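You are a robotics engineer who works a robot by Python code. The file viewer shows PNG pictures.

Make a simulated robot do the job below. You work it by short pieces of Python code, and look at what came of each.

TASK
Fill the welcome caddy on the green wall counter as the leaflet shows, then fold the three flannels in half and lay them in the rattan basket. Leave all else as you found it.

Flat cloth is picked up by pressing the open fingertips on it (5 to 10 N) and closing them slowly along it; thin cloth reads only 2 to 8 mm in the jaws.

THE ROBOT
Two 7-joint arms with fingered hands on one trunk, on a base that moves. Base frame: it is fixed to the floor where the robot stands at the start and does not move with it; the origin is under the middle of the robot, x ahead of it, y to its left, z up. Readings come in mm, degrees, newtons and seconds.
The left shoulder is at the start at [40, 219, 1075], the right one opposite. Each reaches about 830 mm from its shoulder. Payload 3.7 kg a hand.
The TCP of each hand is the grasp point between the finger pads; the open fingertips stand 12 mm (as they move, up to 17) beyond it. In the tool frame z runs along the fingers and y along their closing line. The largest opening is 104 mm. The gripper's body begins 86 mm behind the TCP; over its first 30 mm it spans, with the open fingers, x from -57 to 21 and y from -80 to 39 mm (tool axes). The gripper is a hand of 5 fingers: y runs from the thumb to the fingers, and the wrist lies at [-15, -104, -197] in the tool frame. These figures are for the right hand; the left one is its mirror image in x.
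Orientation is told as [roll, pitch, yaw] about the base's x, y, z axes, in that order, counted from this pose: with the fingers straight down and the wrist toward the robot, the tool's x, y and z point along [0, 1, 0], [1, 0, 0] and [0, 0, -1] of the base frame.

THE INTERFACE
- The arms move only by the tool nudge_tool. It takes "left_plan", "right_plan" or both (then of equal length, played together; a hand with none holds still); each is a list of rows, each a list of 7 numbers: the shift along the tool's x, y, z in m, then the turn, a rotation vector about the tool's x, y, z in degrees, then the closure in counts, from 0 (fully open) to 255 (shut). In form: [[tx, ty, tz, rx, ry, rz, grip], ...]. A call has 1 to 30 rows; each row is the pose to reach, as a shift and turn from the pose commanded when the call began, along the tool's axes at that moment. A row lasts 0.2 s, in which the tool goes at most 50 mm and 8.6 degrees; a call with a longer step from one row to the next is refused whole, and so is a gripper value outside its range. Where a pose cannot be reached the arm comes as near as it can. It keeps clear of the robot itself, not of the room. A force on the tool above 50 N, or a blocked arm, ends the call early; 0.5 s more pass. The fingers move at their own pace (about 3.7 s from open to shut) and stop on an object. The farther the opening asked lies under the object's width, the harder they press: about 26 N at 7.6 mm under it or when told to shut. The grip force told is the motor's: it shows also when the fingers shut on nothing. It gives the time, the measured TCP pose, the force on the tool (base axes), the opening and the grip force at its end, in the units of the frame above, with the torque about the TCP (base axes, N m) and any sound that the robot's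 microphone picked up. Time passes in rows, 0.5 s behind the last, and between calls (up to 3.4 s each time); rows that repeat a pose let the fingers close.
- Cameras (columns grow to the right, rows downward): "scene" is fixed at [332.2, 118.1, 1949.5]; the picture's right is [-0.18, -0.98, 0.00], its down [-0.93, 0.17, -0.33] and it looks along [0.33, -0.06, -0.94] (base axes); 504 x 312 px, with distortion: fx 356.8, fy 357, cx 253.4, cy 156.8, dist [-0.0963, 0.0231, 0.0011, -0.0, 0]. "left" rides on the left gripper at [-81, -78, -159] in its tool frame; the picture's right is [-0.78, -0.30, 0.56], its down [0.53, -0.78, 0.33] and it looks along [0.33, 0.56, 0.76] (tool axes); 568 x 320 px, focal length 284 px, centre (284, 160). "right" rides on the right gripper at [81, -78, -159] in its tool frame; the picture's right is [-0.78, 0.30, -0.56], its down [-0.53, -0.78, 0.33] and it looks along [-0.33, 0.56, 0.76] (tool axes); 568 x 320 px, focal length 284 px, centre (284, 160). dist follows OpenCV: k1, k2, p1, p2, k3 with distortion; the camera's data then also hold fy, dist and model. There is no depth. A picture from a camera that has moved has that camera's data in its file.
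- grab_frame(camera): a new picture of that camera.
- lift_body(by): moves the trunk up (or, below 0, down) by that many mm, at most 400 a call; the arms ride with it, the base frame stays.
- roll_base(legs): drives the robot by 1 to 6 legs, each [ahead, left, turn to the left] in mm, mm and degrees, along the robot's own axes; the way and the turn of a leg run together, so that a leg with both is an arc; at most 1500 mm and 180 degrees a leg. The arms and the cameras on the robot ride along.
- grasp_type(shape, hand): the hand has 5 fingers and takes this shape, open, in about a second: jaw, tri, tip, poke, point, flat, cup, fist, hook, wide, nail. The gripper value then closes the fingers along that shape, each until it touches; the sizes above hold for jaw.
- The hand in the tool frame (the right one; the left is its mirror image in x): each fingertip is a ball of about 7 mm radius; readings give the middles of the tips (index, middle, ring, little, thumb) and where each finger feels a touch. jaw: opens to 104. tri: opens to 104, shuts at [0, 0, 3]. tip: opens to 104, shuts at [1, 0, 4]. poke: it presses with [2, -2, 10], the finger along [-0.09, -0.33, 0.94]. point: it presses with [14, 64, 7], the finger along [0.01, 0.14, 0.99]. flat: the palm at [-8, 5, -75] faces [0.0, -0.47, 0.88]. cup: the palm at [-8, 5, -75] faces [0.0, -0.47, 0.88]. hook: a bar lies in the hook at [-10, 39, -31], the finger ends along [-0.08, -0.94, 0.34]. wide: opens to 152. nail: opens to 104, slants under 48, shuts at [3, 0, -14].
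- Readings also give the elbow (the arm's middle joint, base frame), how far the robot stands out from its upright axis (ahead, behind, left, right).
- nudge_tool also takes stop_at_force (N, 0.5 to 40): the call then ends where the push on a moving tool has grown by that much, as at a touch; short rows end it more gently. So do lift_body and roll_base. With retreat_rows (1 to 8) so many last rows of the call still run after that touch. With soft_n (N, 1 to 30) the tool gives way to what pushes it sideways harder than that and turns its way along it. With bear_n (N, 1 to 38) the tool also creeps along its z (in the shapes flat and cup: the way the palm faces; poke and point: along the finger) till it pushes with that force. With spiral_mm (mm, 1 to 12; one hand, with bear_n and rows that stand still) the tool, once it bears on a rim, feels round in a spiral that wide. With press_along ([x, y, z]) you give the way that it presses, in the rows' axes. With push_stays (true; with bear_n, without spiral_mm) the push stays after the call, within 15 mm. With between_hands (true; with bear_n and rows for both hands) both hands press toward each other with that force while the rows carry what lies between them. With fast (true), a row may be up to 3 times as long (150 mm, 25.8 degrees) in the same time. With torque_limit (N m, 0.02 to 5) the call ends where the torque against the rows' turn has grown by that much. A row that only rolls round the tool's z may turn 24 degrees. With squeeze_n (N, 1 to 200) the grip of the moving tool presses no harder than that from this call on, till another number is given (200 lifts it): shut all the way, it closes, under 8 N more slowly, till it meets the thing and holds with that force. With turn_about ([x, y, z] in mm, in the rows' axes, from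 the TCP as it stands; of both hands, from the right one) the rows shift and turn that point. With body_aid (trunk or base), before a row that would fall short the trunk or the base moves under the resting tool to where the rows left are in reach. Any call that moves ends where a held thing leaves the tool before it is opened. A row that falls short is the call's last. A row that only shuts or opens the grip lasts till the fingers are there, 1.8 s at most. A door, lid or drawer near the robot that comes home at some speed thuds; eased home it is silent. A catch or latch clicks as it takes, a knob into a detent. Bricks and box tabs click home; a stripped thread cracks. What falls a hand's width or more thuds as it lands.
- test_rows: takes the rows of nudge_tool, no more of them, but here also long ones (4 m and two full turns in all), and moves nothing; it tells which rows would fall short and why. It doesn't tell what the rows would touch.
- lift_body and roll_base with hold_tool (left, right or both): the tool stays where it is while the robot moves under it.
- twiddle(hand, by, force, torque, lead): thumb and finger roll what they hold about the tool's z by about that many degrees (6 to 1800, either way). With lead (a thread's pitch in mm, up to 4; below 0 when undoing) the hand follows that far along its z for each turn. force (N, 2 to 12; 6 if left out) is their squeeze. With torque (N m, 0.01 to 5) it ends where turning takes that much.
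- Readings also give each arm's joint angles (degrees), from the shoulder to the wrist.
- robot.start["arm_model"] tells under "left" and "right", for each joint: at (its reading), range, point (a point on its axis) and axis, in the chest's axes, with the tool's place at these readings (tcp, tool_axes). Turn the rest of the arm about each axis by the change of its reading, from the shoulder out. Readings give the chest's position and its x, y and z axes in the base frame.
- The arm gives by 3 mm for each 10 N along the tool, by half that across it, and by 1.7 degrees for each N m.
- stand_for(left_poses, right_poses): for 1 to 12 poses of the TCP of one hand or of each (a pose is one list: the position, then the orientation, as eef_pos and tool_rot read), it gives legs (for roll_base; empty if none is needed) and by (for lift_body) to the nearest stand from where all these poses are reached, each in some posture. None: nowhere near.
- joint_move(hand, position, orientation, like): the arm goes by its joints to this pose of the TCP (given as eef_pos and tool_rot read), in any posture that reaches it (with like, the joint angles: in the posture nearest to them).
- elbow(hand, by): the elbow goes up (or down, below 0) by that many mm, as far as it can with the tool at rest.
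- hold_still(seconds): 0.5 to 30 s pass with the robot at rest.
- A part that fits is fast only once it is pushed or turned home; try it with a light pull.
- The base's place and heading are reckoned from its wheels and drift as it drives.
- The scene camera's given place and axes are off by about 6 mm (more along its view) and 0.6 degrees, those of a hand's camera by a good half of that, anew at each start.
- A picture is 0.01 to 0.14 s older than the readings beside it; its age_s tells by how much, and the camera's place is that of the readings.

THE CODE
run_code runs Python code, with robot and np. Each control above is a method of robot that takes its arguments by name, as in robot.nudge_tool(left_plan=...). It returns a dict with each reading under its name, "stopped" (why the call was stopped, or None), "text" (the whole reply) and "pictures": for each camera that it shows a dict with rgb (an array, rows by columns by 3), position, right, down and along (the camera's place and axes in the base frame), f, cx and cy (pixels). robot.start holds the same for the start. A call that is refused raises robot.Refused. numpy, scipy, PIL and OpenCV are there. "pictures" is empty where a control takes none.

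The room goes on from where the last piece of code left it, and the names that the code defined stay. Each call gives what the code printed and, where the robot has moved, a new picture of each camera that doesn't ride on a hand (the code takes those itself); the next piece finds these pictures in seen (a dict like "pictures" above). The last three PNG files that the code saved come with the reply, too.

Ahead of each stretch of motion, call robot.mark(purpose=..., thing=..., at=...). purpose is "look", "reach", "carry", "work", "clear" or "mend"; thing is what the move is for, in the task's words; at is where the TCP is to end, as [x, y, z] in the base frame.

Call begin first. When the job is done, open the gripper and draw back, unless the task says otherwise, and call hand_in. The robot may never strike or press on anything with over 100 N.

Request:
begin()

```text
The code runs in /workdir/runs/start0.
clock: 0.0
left_eef_pos: [475.1, -4.4, 1042.7]
left_tool_rot: [-0.1, 0.5, -0.3]
left_contact_force: [0.0, 0.0, 0.0]
left_ft_torque: [0.0, 0.0, 0.0]
left_grip_width: 103.7
left_gripper_force: 0.0
left_shape: jaw
left_fingertips: [[-5.8, 58.1, 2.8], [10.3, 59.3, 4.7], [27.8, 59.7, 0.2], [43.1, 57.5, -18.4], [-0.5, -59.1, 1.8]]
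left_joint angles: [109.1, 17.7, -80.8, 99.8, 74.2, -96.0, 79.7]
left_elbow: [330.0, 297.1, 1177.9]
right_eef_pos: [442.4, -393.5, 1005.7]
right_tool_rot: [0.1, -0.2, -0.3]
right_contact_force: [0.0, 0.0, 0.0]
right_ft_torque: [0.0, 0.0, 0.0]
right_grip_width: 103.7
right_gripper_force: 0.1
right_shape: jaw
right_fingertips: [[5.8, 58.8, 3.3], [-10.9, 59.1, 4.5], [-28.6, 59.0, -0.6], [-42.6, 57.1, -19.0], [0.2, -59.3, 1.2]]
right_joint angles: [-2.6, 109.5, 14.0, 112.4, 94.2, -59.4, 30.7]
right_elbow: [63.8, -516.9, 1183.9]
trunk travel left (down, up): [-312.0, 159.0]
robot x, y, heading: [-2.9, 0.5, -0.2]
stands out: [550.0, 390.0, 360.0, 590.0]
chest position: [1.2, -1.9, 1074.3]
chest axes: [[1.0, 0.0, -0.0012], [0.0, 1.0, 0.0017], [0.0012, -0.0017, 1.0]]
at 0 s; pictures: scene
```

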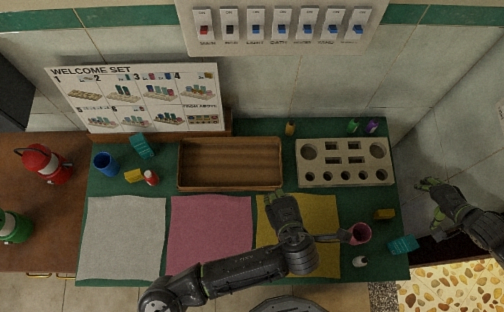

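```python
import json, os
from PIL import Image
print(robot.start.keys())
for k,v in robot.start.items():
    if k not in ('pictures','text'): print(k, v)
def save(p,name,s=1):
    im=Image.fromarray(np.asarray(p['rgb']).astype(np.uint8))
    if s!=1: im=im.resize((int(im.width*s),int(im.height*s)),Image.LANCZOS)
    im.save(name)
P={}
for c in ['scene','left','right']:
    r=robot.grab_frame(camera=c)
    print(r.keys())
    p=r['pictures'][c]; P[c]=p
    print({k:v for k,v in p.items() if k!='rgb'})
    save(p,c+'.png',3 if c=='scene' else 2)
```

```text
dict_keys(['stopped', 'text', 'clock', 'left_eef_pos', 'left_tool_rot', 'left_contact_force', 'left_ft_torque', 'left_grip_width', 'left_gripper_force', 'left_shape', 'left_fingertips', 'left_joint angles', 'left_elbow', 'right_eef_pos', 'right_tool_rot', 'right_contact_force', 'right_ft_torque', 'right_grip_width', 'right_gripper_force', 'right_shape', 'right_fingertips', 'right_joint angles', 'right_elbow', 'trunk travel left (down, up)', 'robot x, y, heading', 'stands out', 'chest position', 'chest axes', 'pictures', 'arm_model'])
stopped None
clock 0.0
left_eef_pos [475.1, -4.4, 1042.7]
left_tool_rot [-0.1, 0.5, -0.3]
left_contact_force [0.0, 0.0, 0.0]
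left_ft_torque [0.0, 0.0, 0.0]
left_grip_width 103.7
left_gripper_force 0.0
left_shape jaw
left_fingertips [[-5.8, 58.1, 2.8], [10.3, 59.3, 4.7], [27.8, 59.7, 0.2], [43.1, 57.5, -18.4], [-0.5, -59.1, 1.8]]
left_joint angles [109.1, 17.7, -80.8, 99.8, 74.2, -96.0, 79.7]
left_elbow [330.0, 297.1, 1177.9]
right_eef_pos [442.4, -393.5, 1005.7]
right_tool_rot [0.1, -0.2, -0.3]
right_contact_force [0.0, 0.0, 0.0]
right_ft_torque [0.0, 0.0, 0.0]
right_grip_width 103.7
right_gripper_force 0.1
right_shape jaw
right_fingertips [[5.8, 58.8, 3.3], [-10.9, 59.1, 4.5], [-28.6, 59.0, -0.6], [-42.6, 57.1, -19.0], [0.2, -59.3, 1.2]]
right_joint angles [-2.6, 109.5, 14.0, 112.4, 94.2, -59.4, 30.7]
right_elbow [63.8, -516.9, 1183.9]
trunk travel left (down, up) [-312.0, 159.0]
robot x, y, heading [-2.9, 0.5, -0.2]
stands out [550.0, 390.0, 360.0, 590.0]
chest position [1.2, -1.9, 1074.3]
chest axes [[1.0, 0.0, -0.0012], [0.0, 1.0, 0.0017], [0.0012, -0.0017, 1.0]]
arm_model {'left': {'at': [109.05, 17.72, -80.8, 99.77, 74.17, -96.02, 79.72], 'range': [[-66.0, 170.0], [-23.0, 147.0], [-147.0, 147.0], [2.0, 144.0], [-164.0, 164.0], [-115.0, 115.0], [-172.0, 172.0]], 'point': [[38.7, 152.5, 0.4], [38.7, 221.0, 0.3], [124.3, 250.0, 29.9], [328.8, 299.0, 104.1], [354.4, 210.1, 129.3], [369.4, 15.4, 168.1], [402.2, 15.1, 124.0]], 'axis': [[0.0, -1.0, 0.0017], [-0.3276, 0.0017, 0.9448], [-0.9, -0.305, -0.3115], [0.3694, -0.154, -0.9164], [-0.0754, 0.978, -0.1947], [-0.7903, -0.1777, -0.5863], [-0.5967, 0.0066, 0.8024]], 'slides': [False, False, False, False, False, False, False], 'tcp': [472.5, -1.0, -29.7], 'tool_axes': [[0.0045, 1.0, -0.0048], [1.0, -0.0046, -0.0063], [-0.0063, -0.0048, -1.0]]}, 'right': {'at': [-2.64, 109.46, 14.02, 112.41, 94.24, -59.37, 30.69], 'range': [[-66.0, 170.0], [-23.0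, 147.0], [-147.0, 147.0], [2.0, 144.0], [-164.0, 164.0], [-115.0, 115.0], [-172.0, 172.0]], 'point': [[38.7, -148.7, 0.9], [38.7, -217.3, 1.0], [40.1, -306.9, 32.8], [63.0, -514.5, 110.8], [155.1, -490.7, 122.4], [334.2, -404.2, 131.0], [367.6, -404.5, 87.3]], 'axis': [[0.0, -1.0, 0.0017], [-0.999, 0.0001, 0.0448], [0.0149, -0.9423, 0.3344], [-0.201, 0.3248, 0.9242], [0.8998, 0.4341, 0.0431], [0.4009, -0.862, 0.3102], [0.6063, -0.0042, -0.7952]], 'slides': [False, False, False, False, False, False, False], 'tcp': [439.9, -390.0, -65.7], 'tool_axes': [[0.0057, 1.0, -0.0009], [1.0, -0.0057, 0.0057], [0.0057, -0.0009, -1.0]]}}
dict_keys(['stopped', 'text', 'taken', 'pictures'])
{'position': array([ 332.2,  118.1, 1949.5]), 'right': array([-0.181 , -0.9835,  0.    ]), 'down': array([-0.9272,  0.1707, -0.3333]), 'along': array([ 0.3278, -0.0603, -0.9428]), 'f': 356.8, 'cx': 253.4, 'cy': 156.8, 'fy': 357.0, 'dist': array([-0.0963,  0.0231,  0.0011, -0.    ,  0.    ]), 'model': 'radial', 'age_s': 0.113}
dict_keys(['stopped', 'text', 'taken', 'pictures'])
{'position': array([ 396.7,  -85. , 1202.1]), 'right': array([-0.3041, -0.776 , -0.5526]), 'down': array([-0.7775,  0.5374, -0.3266]), 'along': array([ 0.5505,  0.3303, -0.7667]), 'f': 284.5, 'cx': 284.0, 'cy': 160.0, 'age_s': 0.02}
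dict_keys(['stopped', 'text', 'taken', 'pictures'])
{'position': array([ 364.3, -311.8, 1163.3]), 'right': array([ 0.2903, -0.7791,  0.5556]), 'down': array([-0.7786, -0.5298, -0.3363]), 'along': array([ 0.5564, -0.335 , -0.7604]), 'f': 284.5, 'cx': 284.0, 'cy': 160.0, 'age_s': 0.036}
at 0 s; pictures: scene.png, left.png, right.png
```

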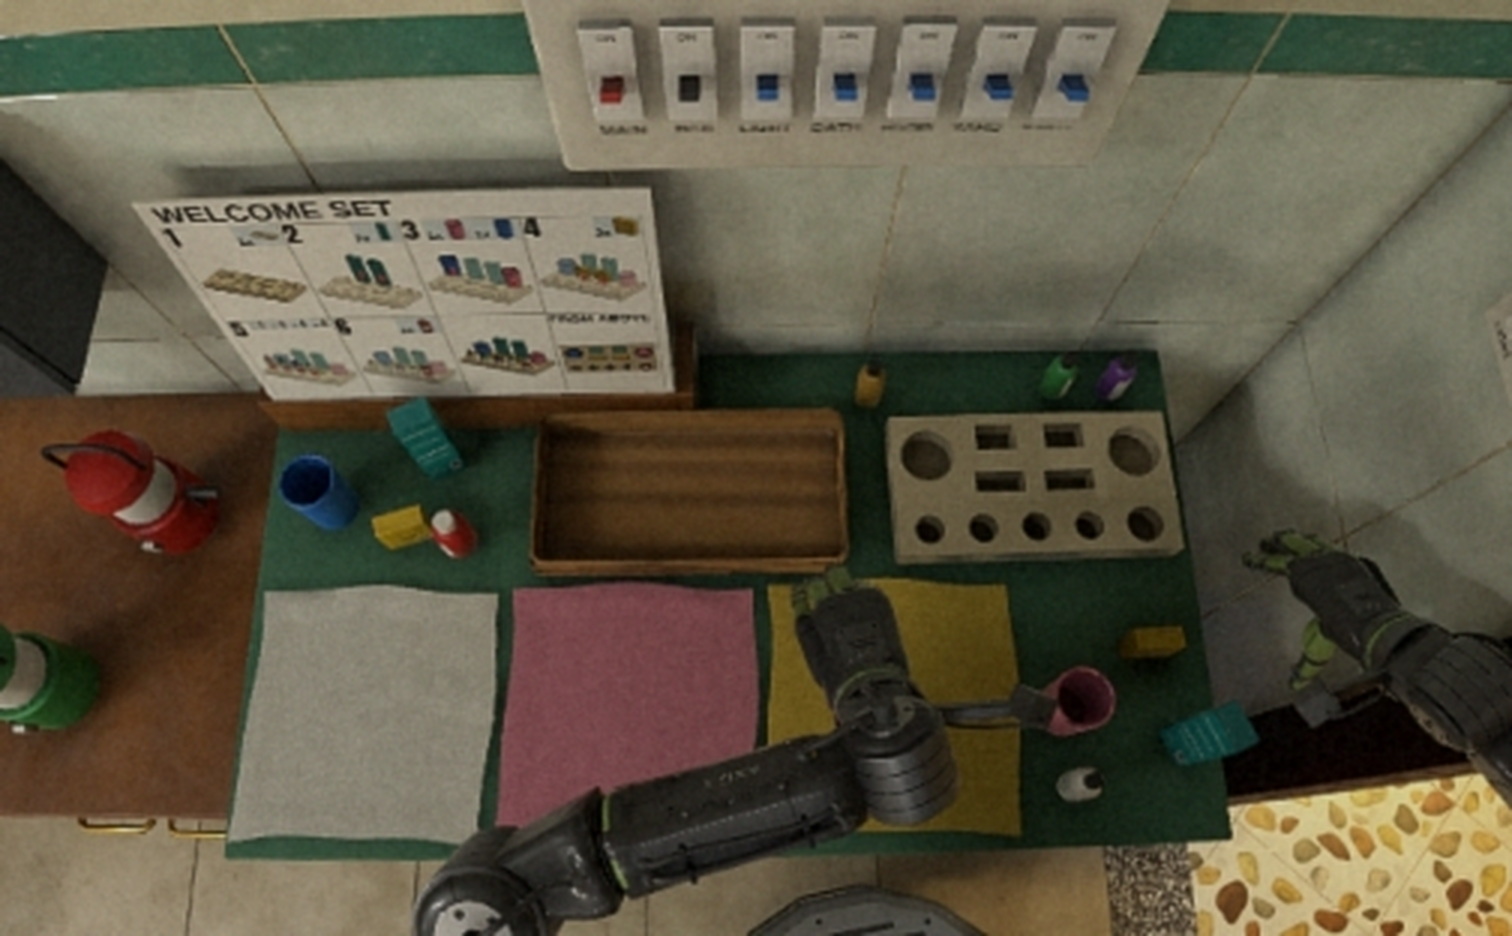

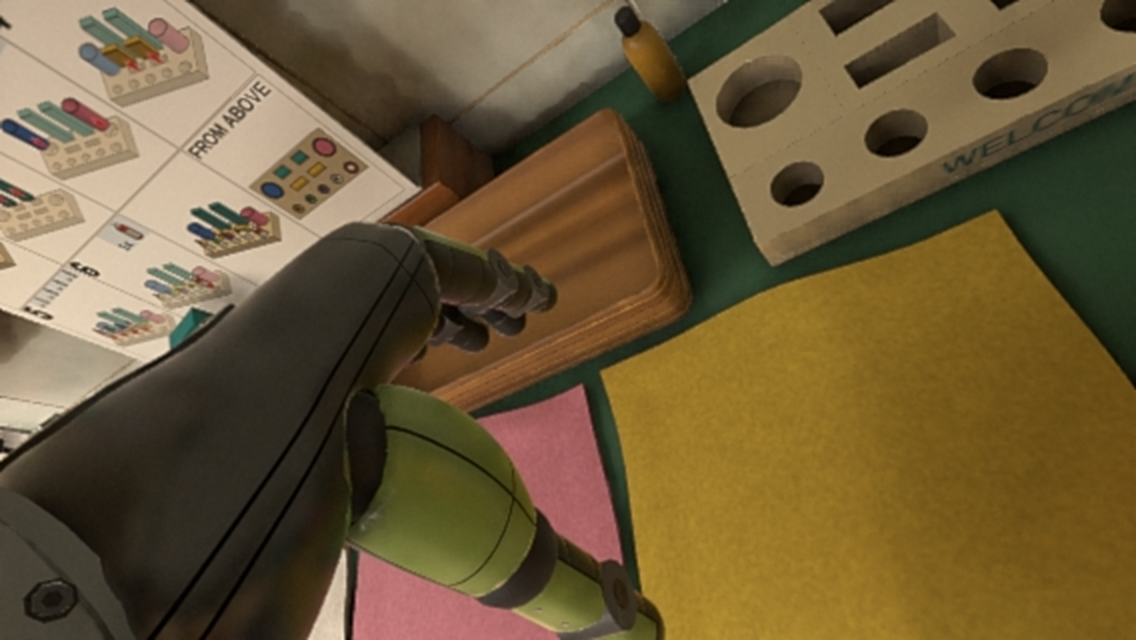

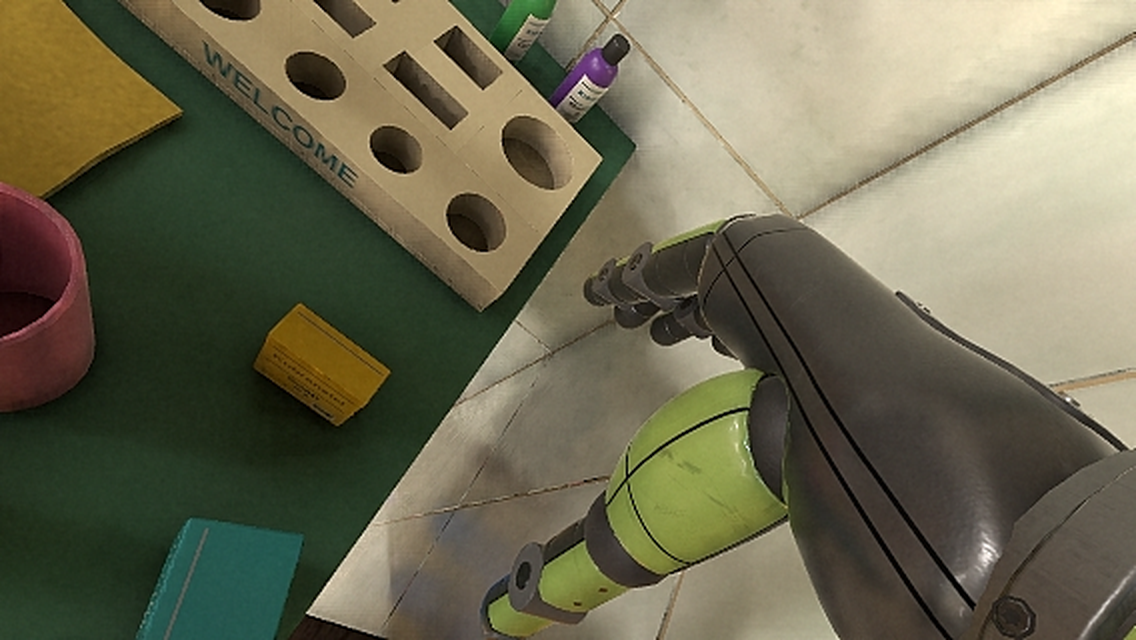

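```python
import cv2
def grab(c,n=6):
    ps=[robot.grab_frame(camera=c)['pictures'][c] for i in range(n)]
    p=dict(ps[-1]); p['rgb']=np.mean([q['rgb'].astype(float) for q in ps],0)
    return p
def crop(p,box,name,s=6,gamma=1.0):
    a=np.asarray(p['rgb']).astype(float)
    a=255*(np.clip(a,0,255)/255)**gamma
    im=Image.fromarray(a.astype(np.uint8)).crop(box)
    im=im.resize((int(im.width*s),int(im.height*s)),Image.BICUBIC); im.save(name)
P0={c:grab(c,10) for c in ['scene','left','right']}
crop(P0['scene'],(40,55,235,140),'a.png',8,0.85)
crop(P0['left'],(0,0,220,190),'b.png',6,0.85)
crop(P0['scene'],(270,105,430,290),'c.png',6,0.75)
print(robot.grab_frame(camera='scene')['taken'])
```

```text
at 0 s; pictures: a.png, b.png, c.png
```

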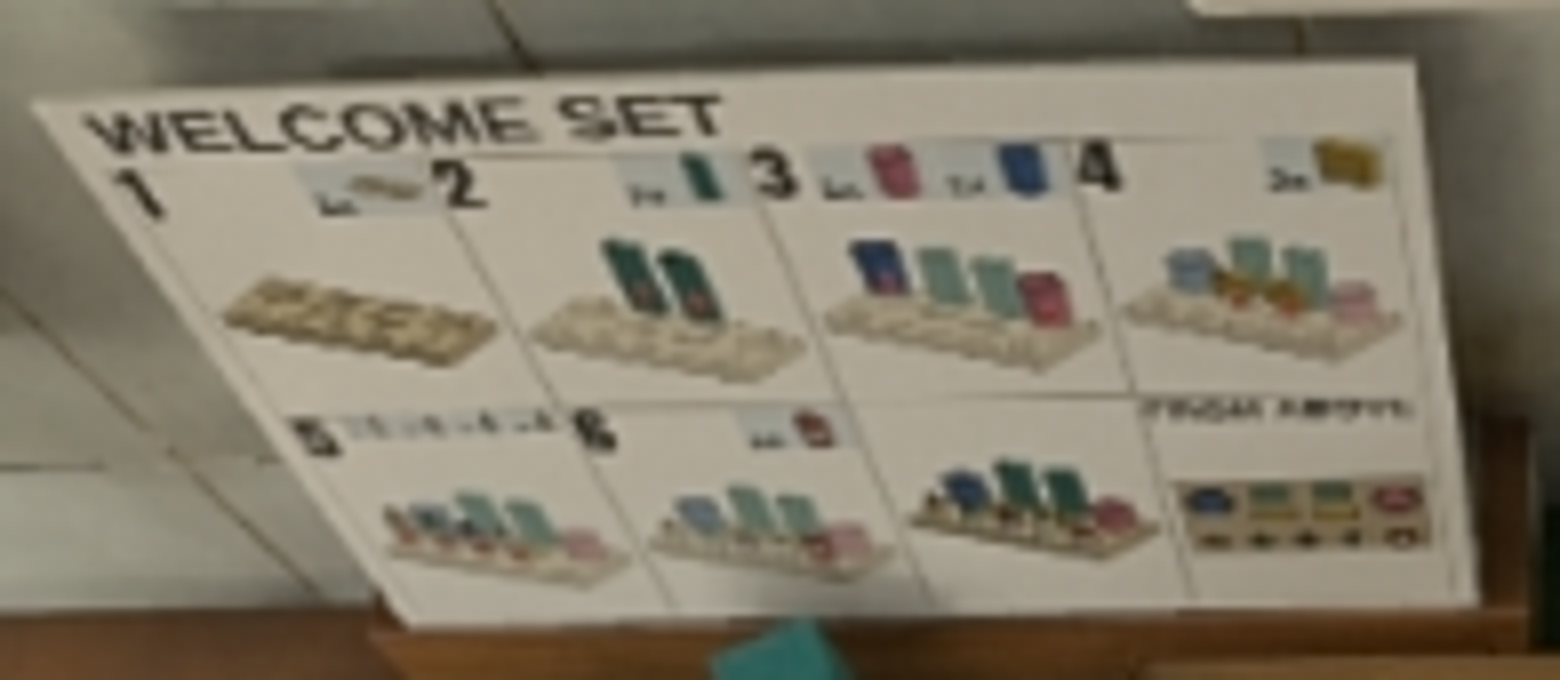

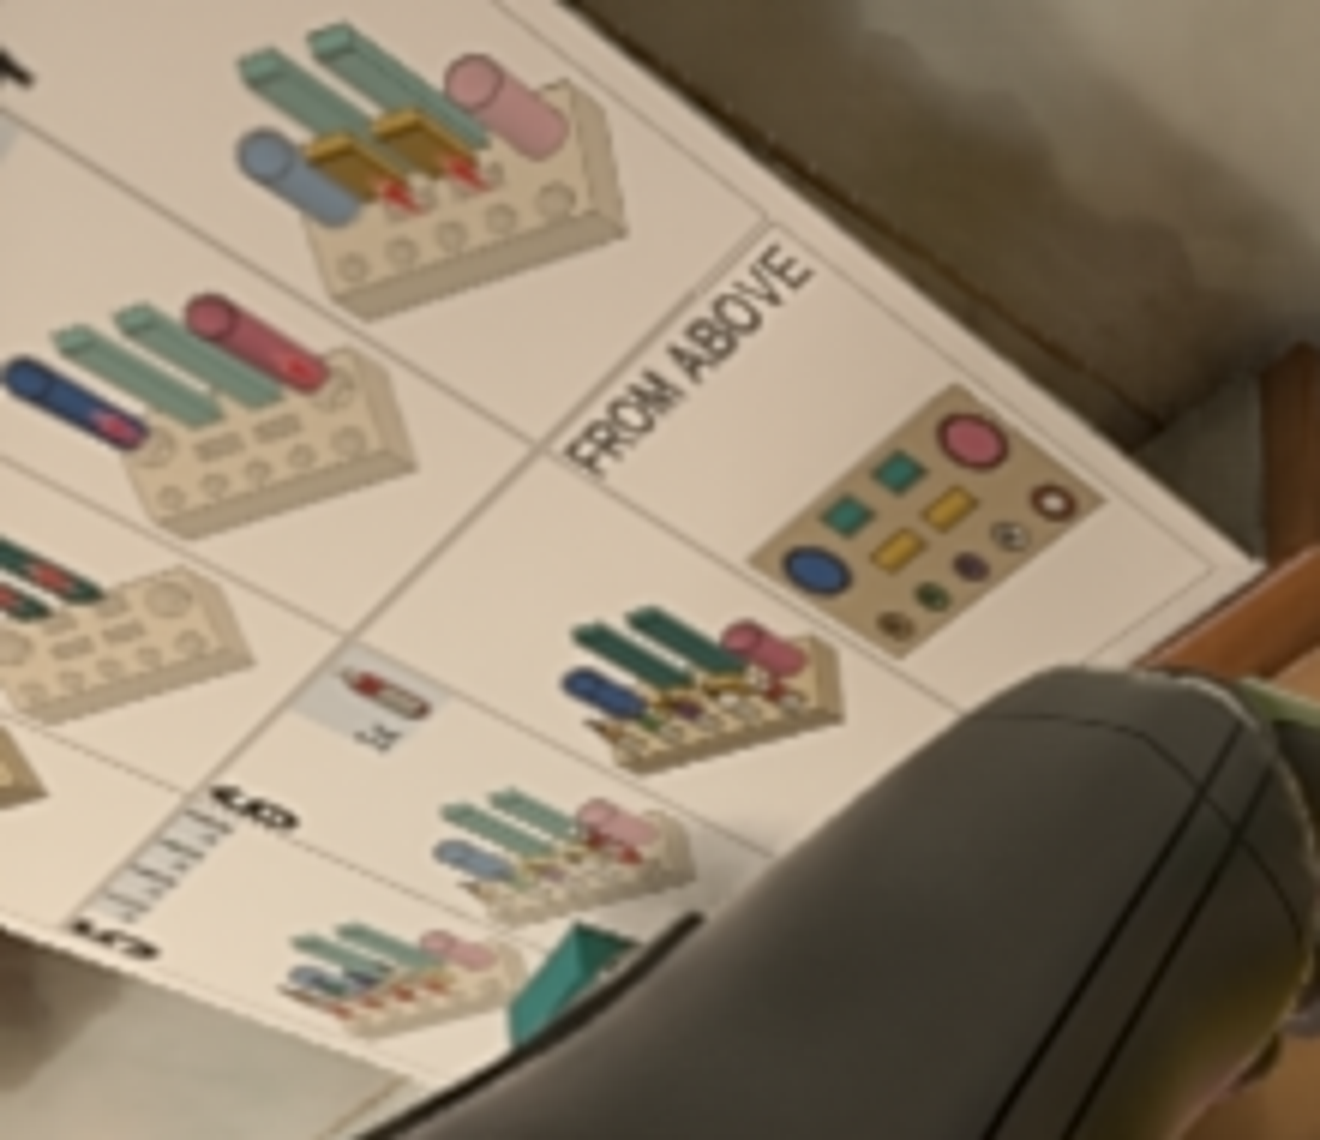

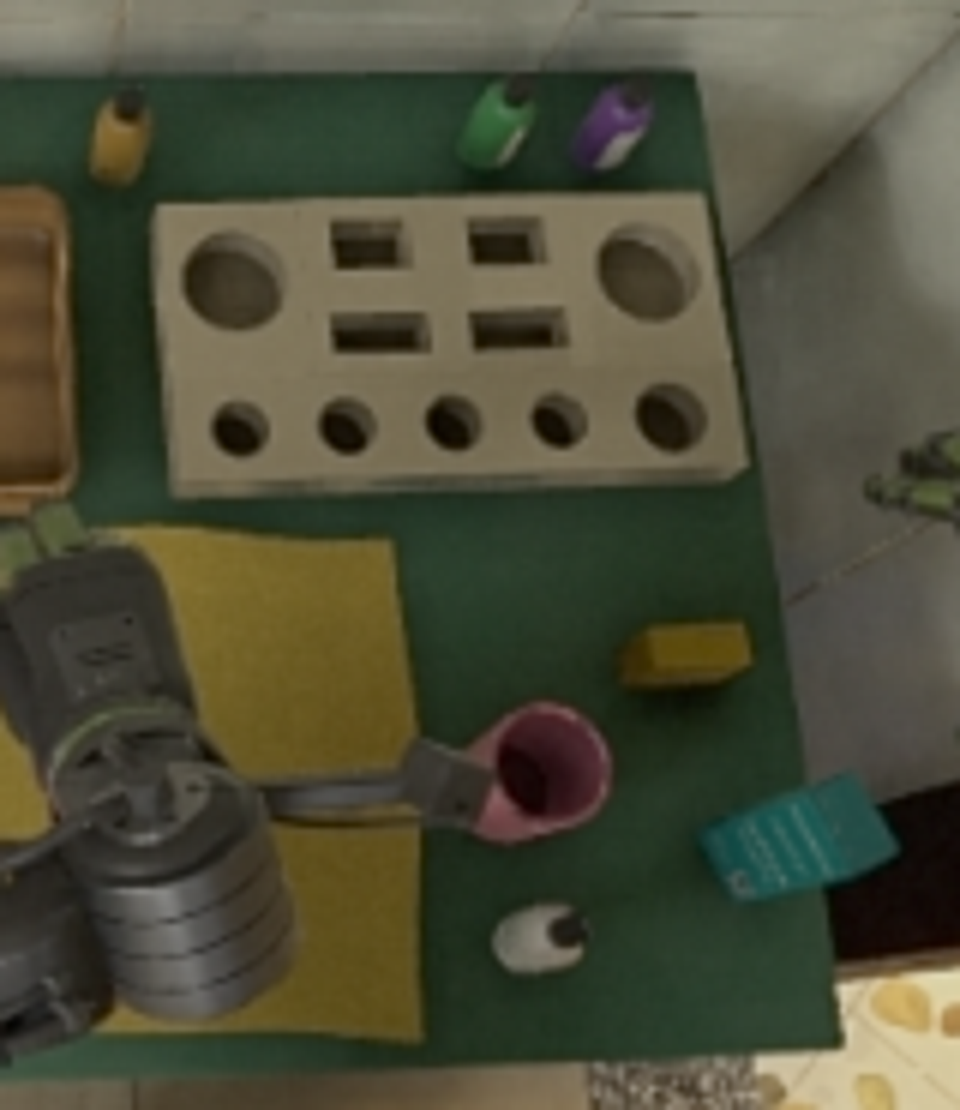

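```python
from scipy.spatial.transform import Rotation as Rot
from scipy.optimize import least_squares
np.set_printoptions(precision=1,suppress=True,linewidth=160)
def Kof(p): return np.array([[p['f'],0,p['cx']],[0,p.get('fy',p['f']),p['cy']],[0,0,1.]])
def Rc(p): return np.array([p['right'],p['down'],p['along']],float).T
def ray(p,uv):
    d=np.array(p.get('dist',np.zeros(5)),float)
    xy=cv2.undistortPoints(np.array([[uv]],float),Kof(p),d)[0,0]
    v=Rc(p)@np.array([xy[0],xy[1],1.]); return np.array(p['position'],float),v/np.linalg.norm(v)
def onz(p,uv,z):
    o,v=ray(p,uv); return o+v*(z-o[2])/v[2]
def proj(p,X):
    X=np.atleast_2d(np.array(X,float)); c=(X-np.array(p['position']))@Rc(p)
    d=np.array(p.get('dist',np.zeros(5)),float)
    x=c[:,0]/c[:,2]; y=c[:,1]/c[:,2]; r2=x*x+y*y
    k=1+d[0]*r2+d[1]*r2**2+d[4]*r2**3
    xd=x*k+2*d[2]*x*y+d[3]*(r2+2*x*x); yd=y*k+d[2]*(r2+2*y*y)+2*d[3]*x*y
    return np.c_[p['f']*xd+p['cx'],p.get('fy',p['f'])*yd+p['cy']]
def tri(obs):
    A=np.zeros((3,3)); b=np.zeros(3); rs=[ray(p,uv) for p,uv in obs]
    for o,v in rs:
        M=np.eye(3)-np.outer(v,v); A+=M; b+=M@o
    X=np.linalg.solve(A,b)
    return X,[round(float(np.linalg.norm(np.cross(X-o,v))),1) for o,v in rs]
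S,L,Rr=P0['scene'],P0['left'],P0['right']
def gcrop(p,box,name,s=6,gamma=0.8,step=10,pts=None,lines=None):
    from PIL import ImageDraw
    a=np.asarray(p['rgb']).astype(float)
    a=255*(np.clip(a,0,255)/255)**gamma
    im=Image.fromarray(a.astype(np.uint8)).crop(box)
    im=im.resize((int(im.width*s),int(im.height*s)),Image.BICUBIC)
    d=ImageDraw.Draw(im)
    f=lambda u,v:((u+0.5-box[0])*s,(v+0.5-box[1])*s)
    if step:
        for u in range(-(-box[0]//step)*step,box[2],step):
            x,_=f(u,0); d.line([(x,0),(x,8)],fill='yellow'); d.text((x+2,8),str(u),fill='yellow')
        for v in range(-(-box[1]//step)*step,box[3],step):
            _,y=f(0,v); d.line([(0,y),(8,y)],fill='yellow'); d.text((10,y-4),str(v),fill='yellow')
    if pts is not None:
        for u,v in pts:
            x,y=f(u,v); d.ellipse([x-2,y-2,x+2,y+2],outline='red')
    if lines is not None:
        for ln in lines:
            d.line([f(u,v) for u,v in ln],fill='red',width=1)
    im.save(name)
def c3(x,y,s): return (x/s-0.5,y/s-0.5)
print(tri([(S,(270+393/6-.5,105+540/6-.5)),(L,c3(997,211,2)),(Rr,c3(183,114,2))]))
# holes
sc=lambda x,y:(270+x/6-.5,105+y/6-.5)
print('h3',tri([(S,sc(453,422)),(L,c3(1010,73,2))]))
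print('h3',tri([(S,sc(453,422)),(L,c3(1010,73,2)),(Rr,c3(316,76,2))]))
print('h1',tri([(S,sc(240,428)),(L,c3(797,184,2))]))
print('h5',tri([(S,sc(671,416)),(Rr,c3(476,222,2))]))
print('far right counter',tri([(S,sc(693,72)),(Rr,c3(636,146,2))]))
print('near right counter',tri([(S,sc(842,1046)),(Rr,c3(306,613,2))]))
gcrop(L,(300,0,568,170),'a.png',5)
gcrop(Rr,(40,0,330,170),'b.png',5)
gcrop(Rr,(0,80,240,320),'c.png',5)
```

```text
(array([ 547.3, -191.6,  856.2]), [10.5, 6.0, 10.9])
h3 (array([ 585.4, -222.6,  901.2]), [6.9, 6.9])
h3 (array([ 594.6, -231. ,  890.2]), [11.5, 5.6, 10.5])
h1 (array([ 611.8, -117.7,  880.8]), [6.4, 6.4])
h5 (array([ 576.6, -342.5,  893.2]), [9.9, 9.9])
far right counter (array([ 773.9, -431.7,  865.6]), [11.7, 11.7])
near right counter (array([ 312.2, -331.2,  943.1]), [61.8, 61.8])
at 0 s; pictures: a.png, b.png, c.png
```

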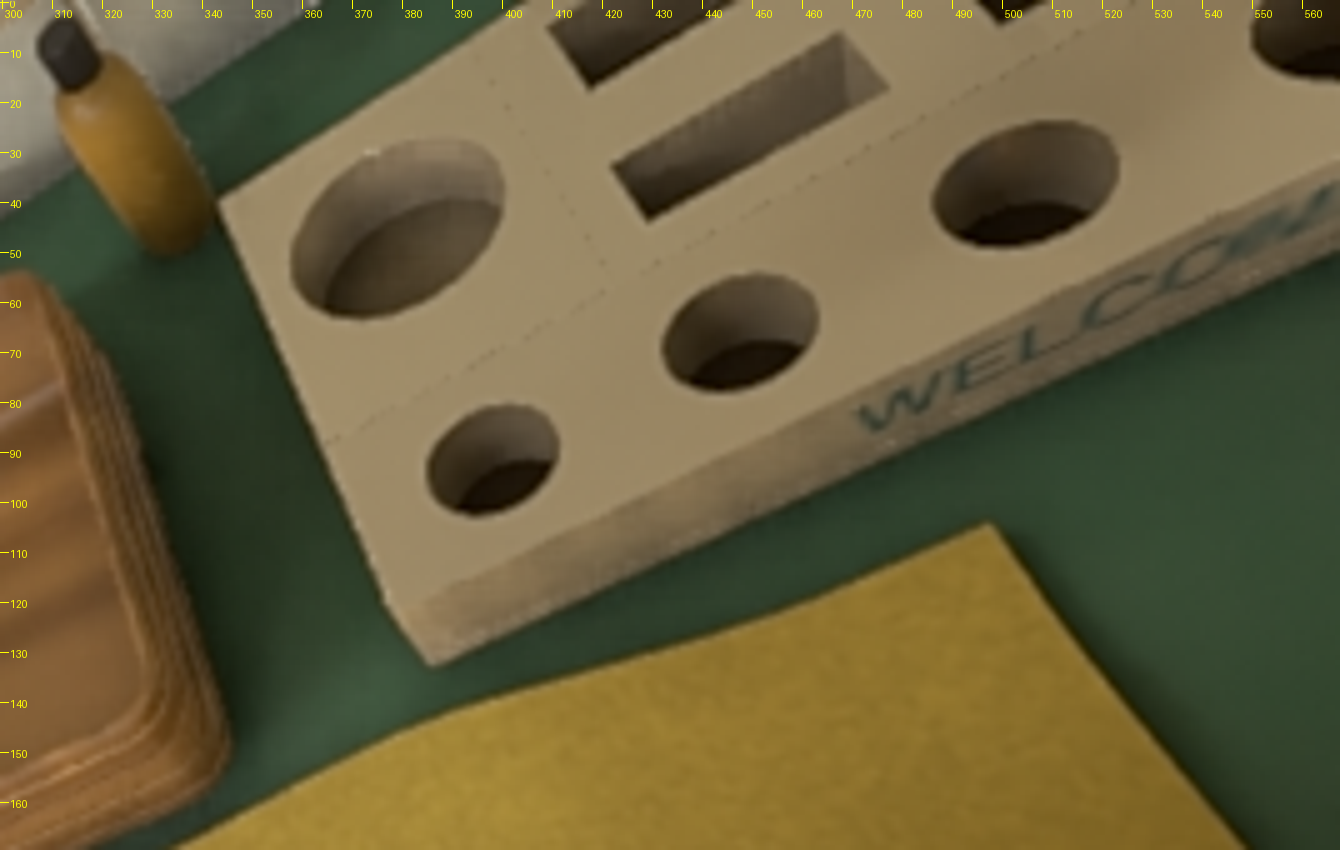

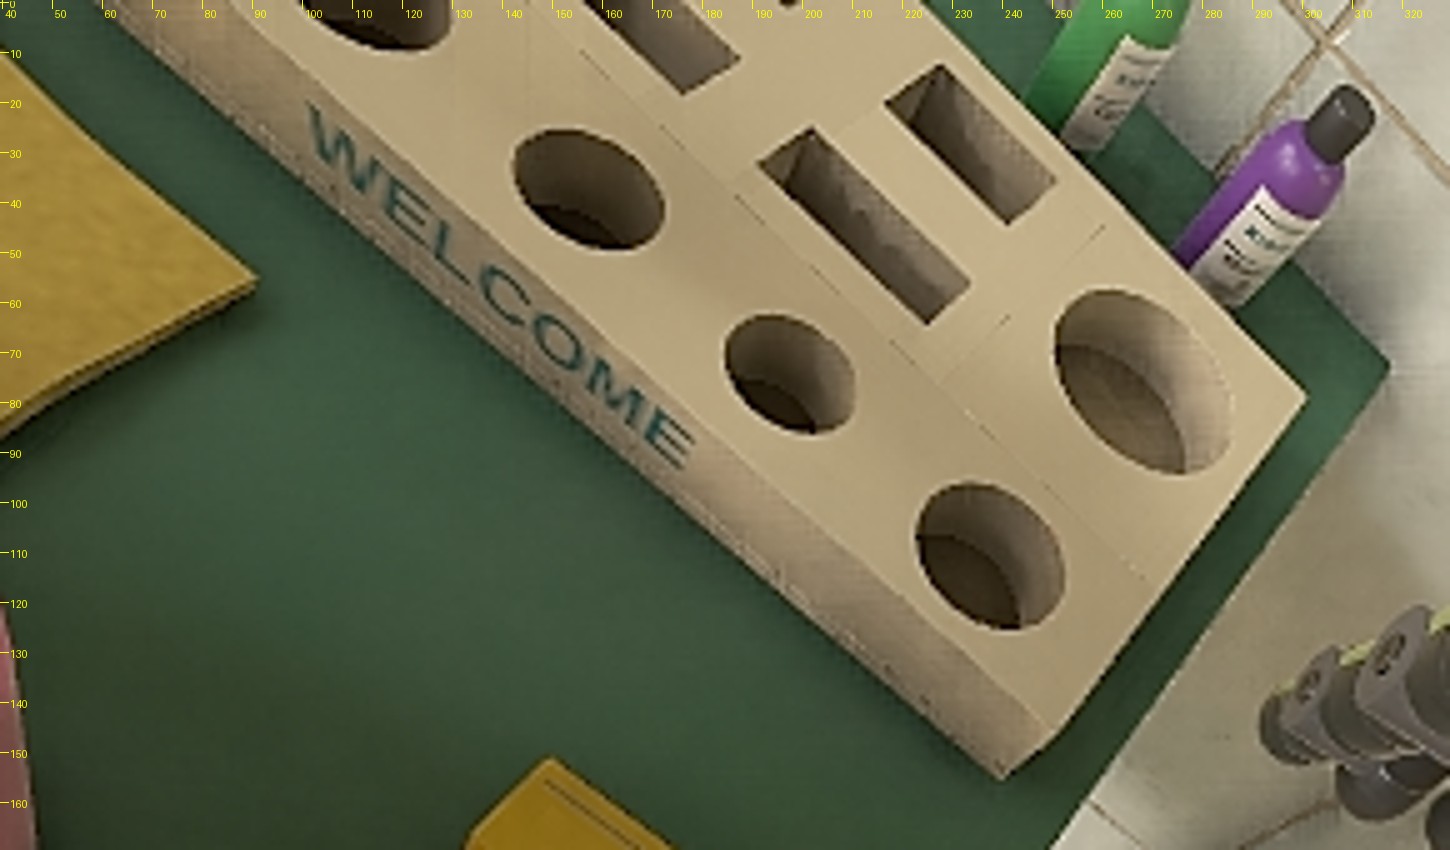

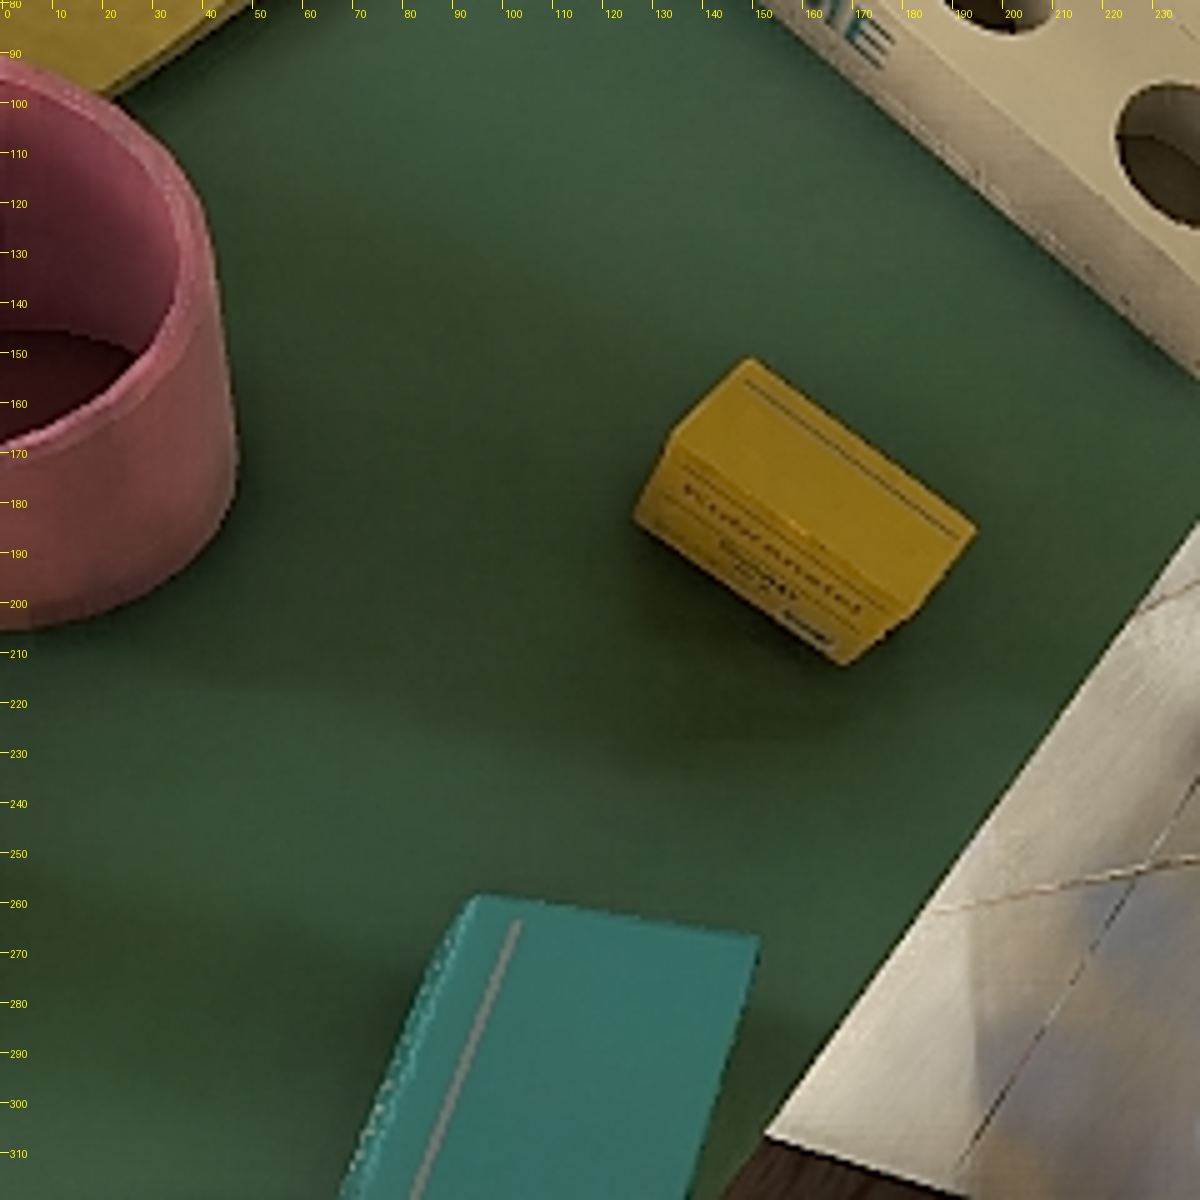

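```python
from PIL import ImageDraw
def rect(p,z,x0,x1,y0,y1,s=3,name=None,gamma=0.8,grid=20,org=(0,0),yaw=0):
    # top view: rows = -x (x1 on top), cols = -y (y1 on left); in frame org,yaw
    xs=np.arange(x1,x0,-1/s); ys=np.arange(y1,y0,-1/s)
    Y,X=np.meshgrid(ys,xs); c,sn=np.cos(np.radians(yaw)),np.sin(np.radians(yaw))
    W=np.c_[org[0]+c*X.ravel()-sn*Y.ravel(),org[1]+sn*X.ravel()+c*Y.ravel(),np.full(X.size,z)]
    uv=proj(p,W).astype(np.float32)
    beh=((W-p['position'])@np.array(p['along']))<1; uv[beh]=-100
    a=cv2.remap(np.asarray(p['rgb']).astype(np.float32),uv[:,0].reshape(X.shape),uv[:,1].reshape(X.shape),cv2.INTER_CUBIC)
    a=255*(np.clip(a,0,255)/255)**gamma
    im=Image.fromarray(a.astype(np.uint8)); d=ImageDraw.Draw(im)
    if grid:
        for x in range(int(np.ceil(x0/grid))*grid,int(x1),grid):
            r=(x1-x)*s; d.line([(0,r),(10,r)],fill='yellow'); d.text((12,r-4),str(x),fill='yellow')
            for y in range(int(np.ceil(y0/grid))*grid,int(y1),grid):
                cc=(y1-y)*s; d.line([(cc-2,r),(cc+2,r)],fill='cyan'); d.line([(cc,r-2),(cc,r+2)],fill='cyan')
        for y in range(int(np.ceil(y0/grid))*grid,int(y1),grid):
            cc=(y1-y)*s; d.line([(cc,0),(cc,10)],fill='yellow'); d.text((cc+2,10),str(y),fill='yellow')
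    if name: im.save(name)
    return im
rect(S,855,250,950,-500,750,1.25,'a.png',grid=50)
rect(L,885,520,800,-420,-40,3,'b.png')
rect(Rr,885,520,800,-420,-40,3,'c.png')
```

```text
at 0 s; pictures: a.png, b.png, c.png
```

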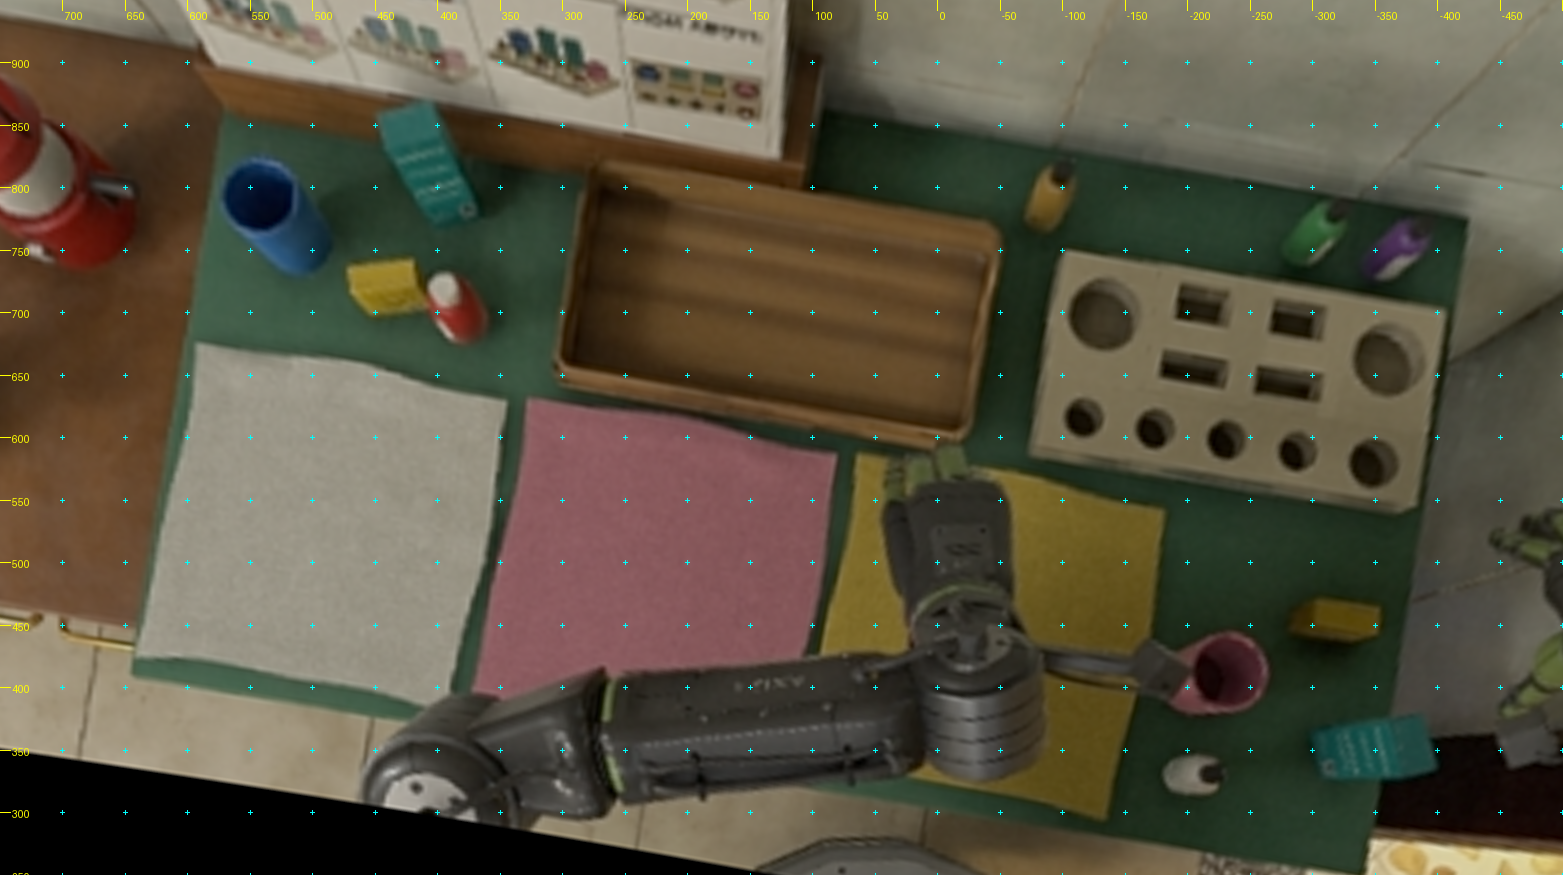

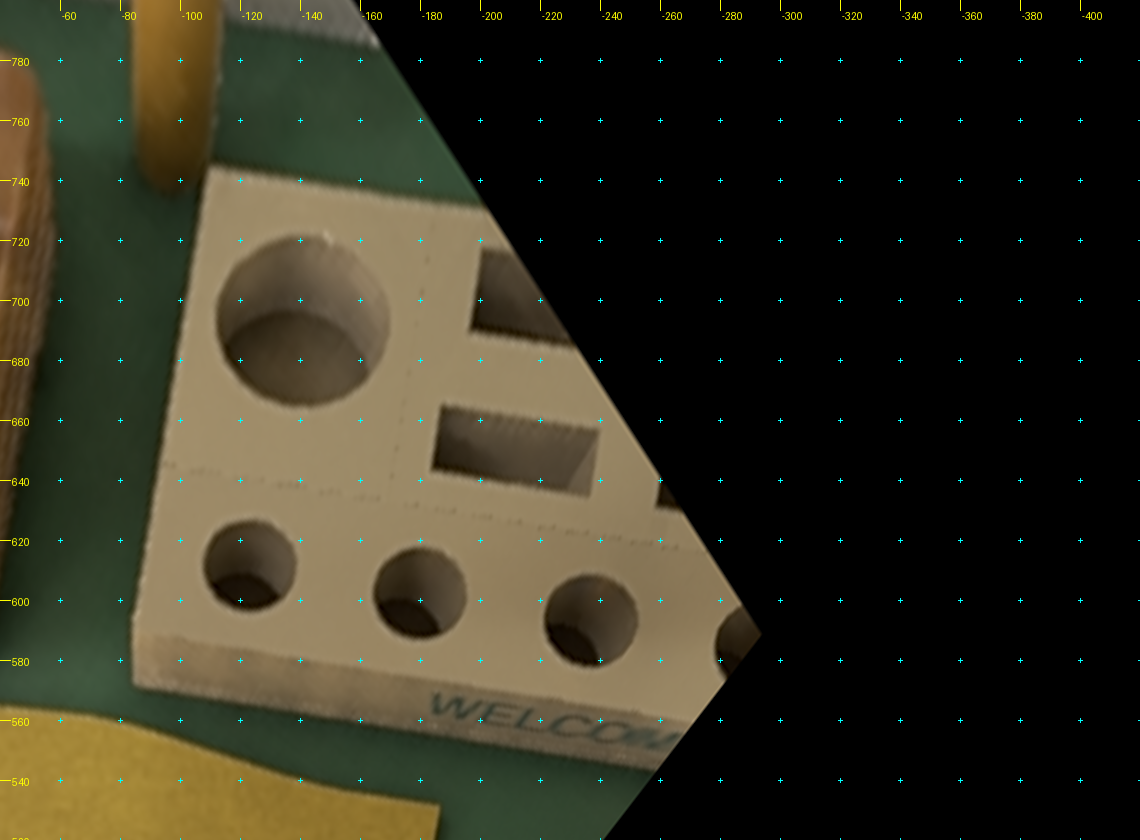

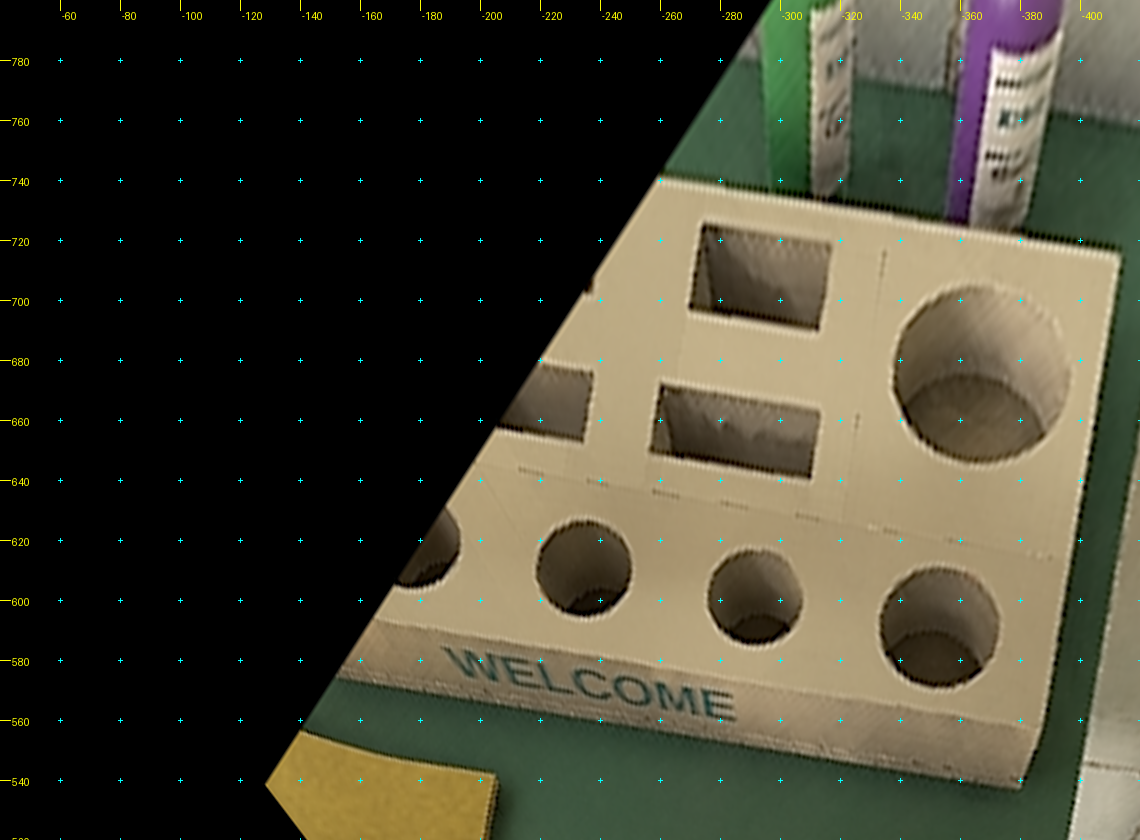

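```python
def ang(v): return v
R0=np.array([[0,1,0],[1,0,0],[0,0,-1.]]).T
def RfromRPY(r): return Rot.from_euler('xyz',r,degrees=True).as_matrix()@R0
def RPY(R): return Rot.from_matrix(R@R0.T).as_euler('xyz',degrees=True)
st=robot.start
for h in ['left','right']:
    R=RfromRPY(st[h+'_tool_rot']); p=P0[h]
    print(h,R.T@(p['position']-np.array(st[h+'_eef_pos'])),np.round(R.T@Rc(p),4).T.tolist())
def q(l=None,r=None):
    kw={}
    if l: kw['left_poses']=l
    if r: kw['right_poses']=r
    try:
        o=robot.stand_for(**kw); print(o['text'])
    except Exception as e: print('ERR',e)
q(r=[[775,-85,925,0,0,-9],[735,-360,925,0,0,-9]])
q(r=[[775,-85,925,0,0,-9],[735,-360,925,0,0,-9],[330,-200,925,0,0,-9],[345,-320,960,0,0,20]])
q(l=[[785,395,960,0,0,0],[755,510,930,0,0,0],[703,-218,1000,0,0,-9]])
q(l=[[785,395,960,0,0,0],[755,510,930,0,0,0],[703,-218,1000,0,0,-9],[580,-350,960,0,0,-60]],r=[[775,-85,925,0,0,-9],[735,-360,925,0,0,-9],[330,-200,925,0,0,40],[345,-320,960,0,0,20]])
gcrop(S,(200,240,504,312),'a.png',5,0.7)
gcrop(S,(70,120,190,200),'b.png',12,0.7)
gcrop(S,(330,0,504,200),'c.png',5,0.7)
```

```text
left [ -81.3  -79.4 -158.6] [[-0.7766, -0.2952, 0.5566], [0.5339, -0.7774, 0.3325], [0.3345, 0.5554, 0.7613]]
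right [  81.6  -78.  -157.7] [[-0.7766, 0.2963, -0.5559], [-0.5345, -0.777, 0.3327], [-0.3334, 0.5555, 0.7618]]
legs: [[150.0, 75.0, 0.0]]
by: 0.0
legs: [[150.0, 75.0, 0.0], [0.0, 0.0, 15.0]]
by: -200.0
legs: [[225.0, 0.0, 0.0], [0.0, 0.0, -15.0]]
by: 0.0
legs: None
by: None
at 0 s; pictures: scene, a.png, b.png, c.png
```

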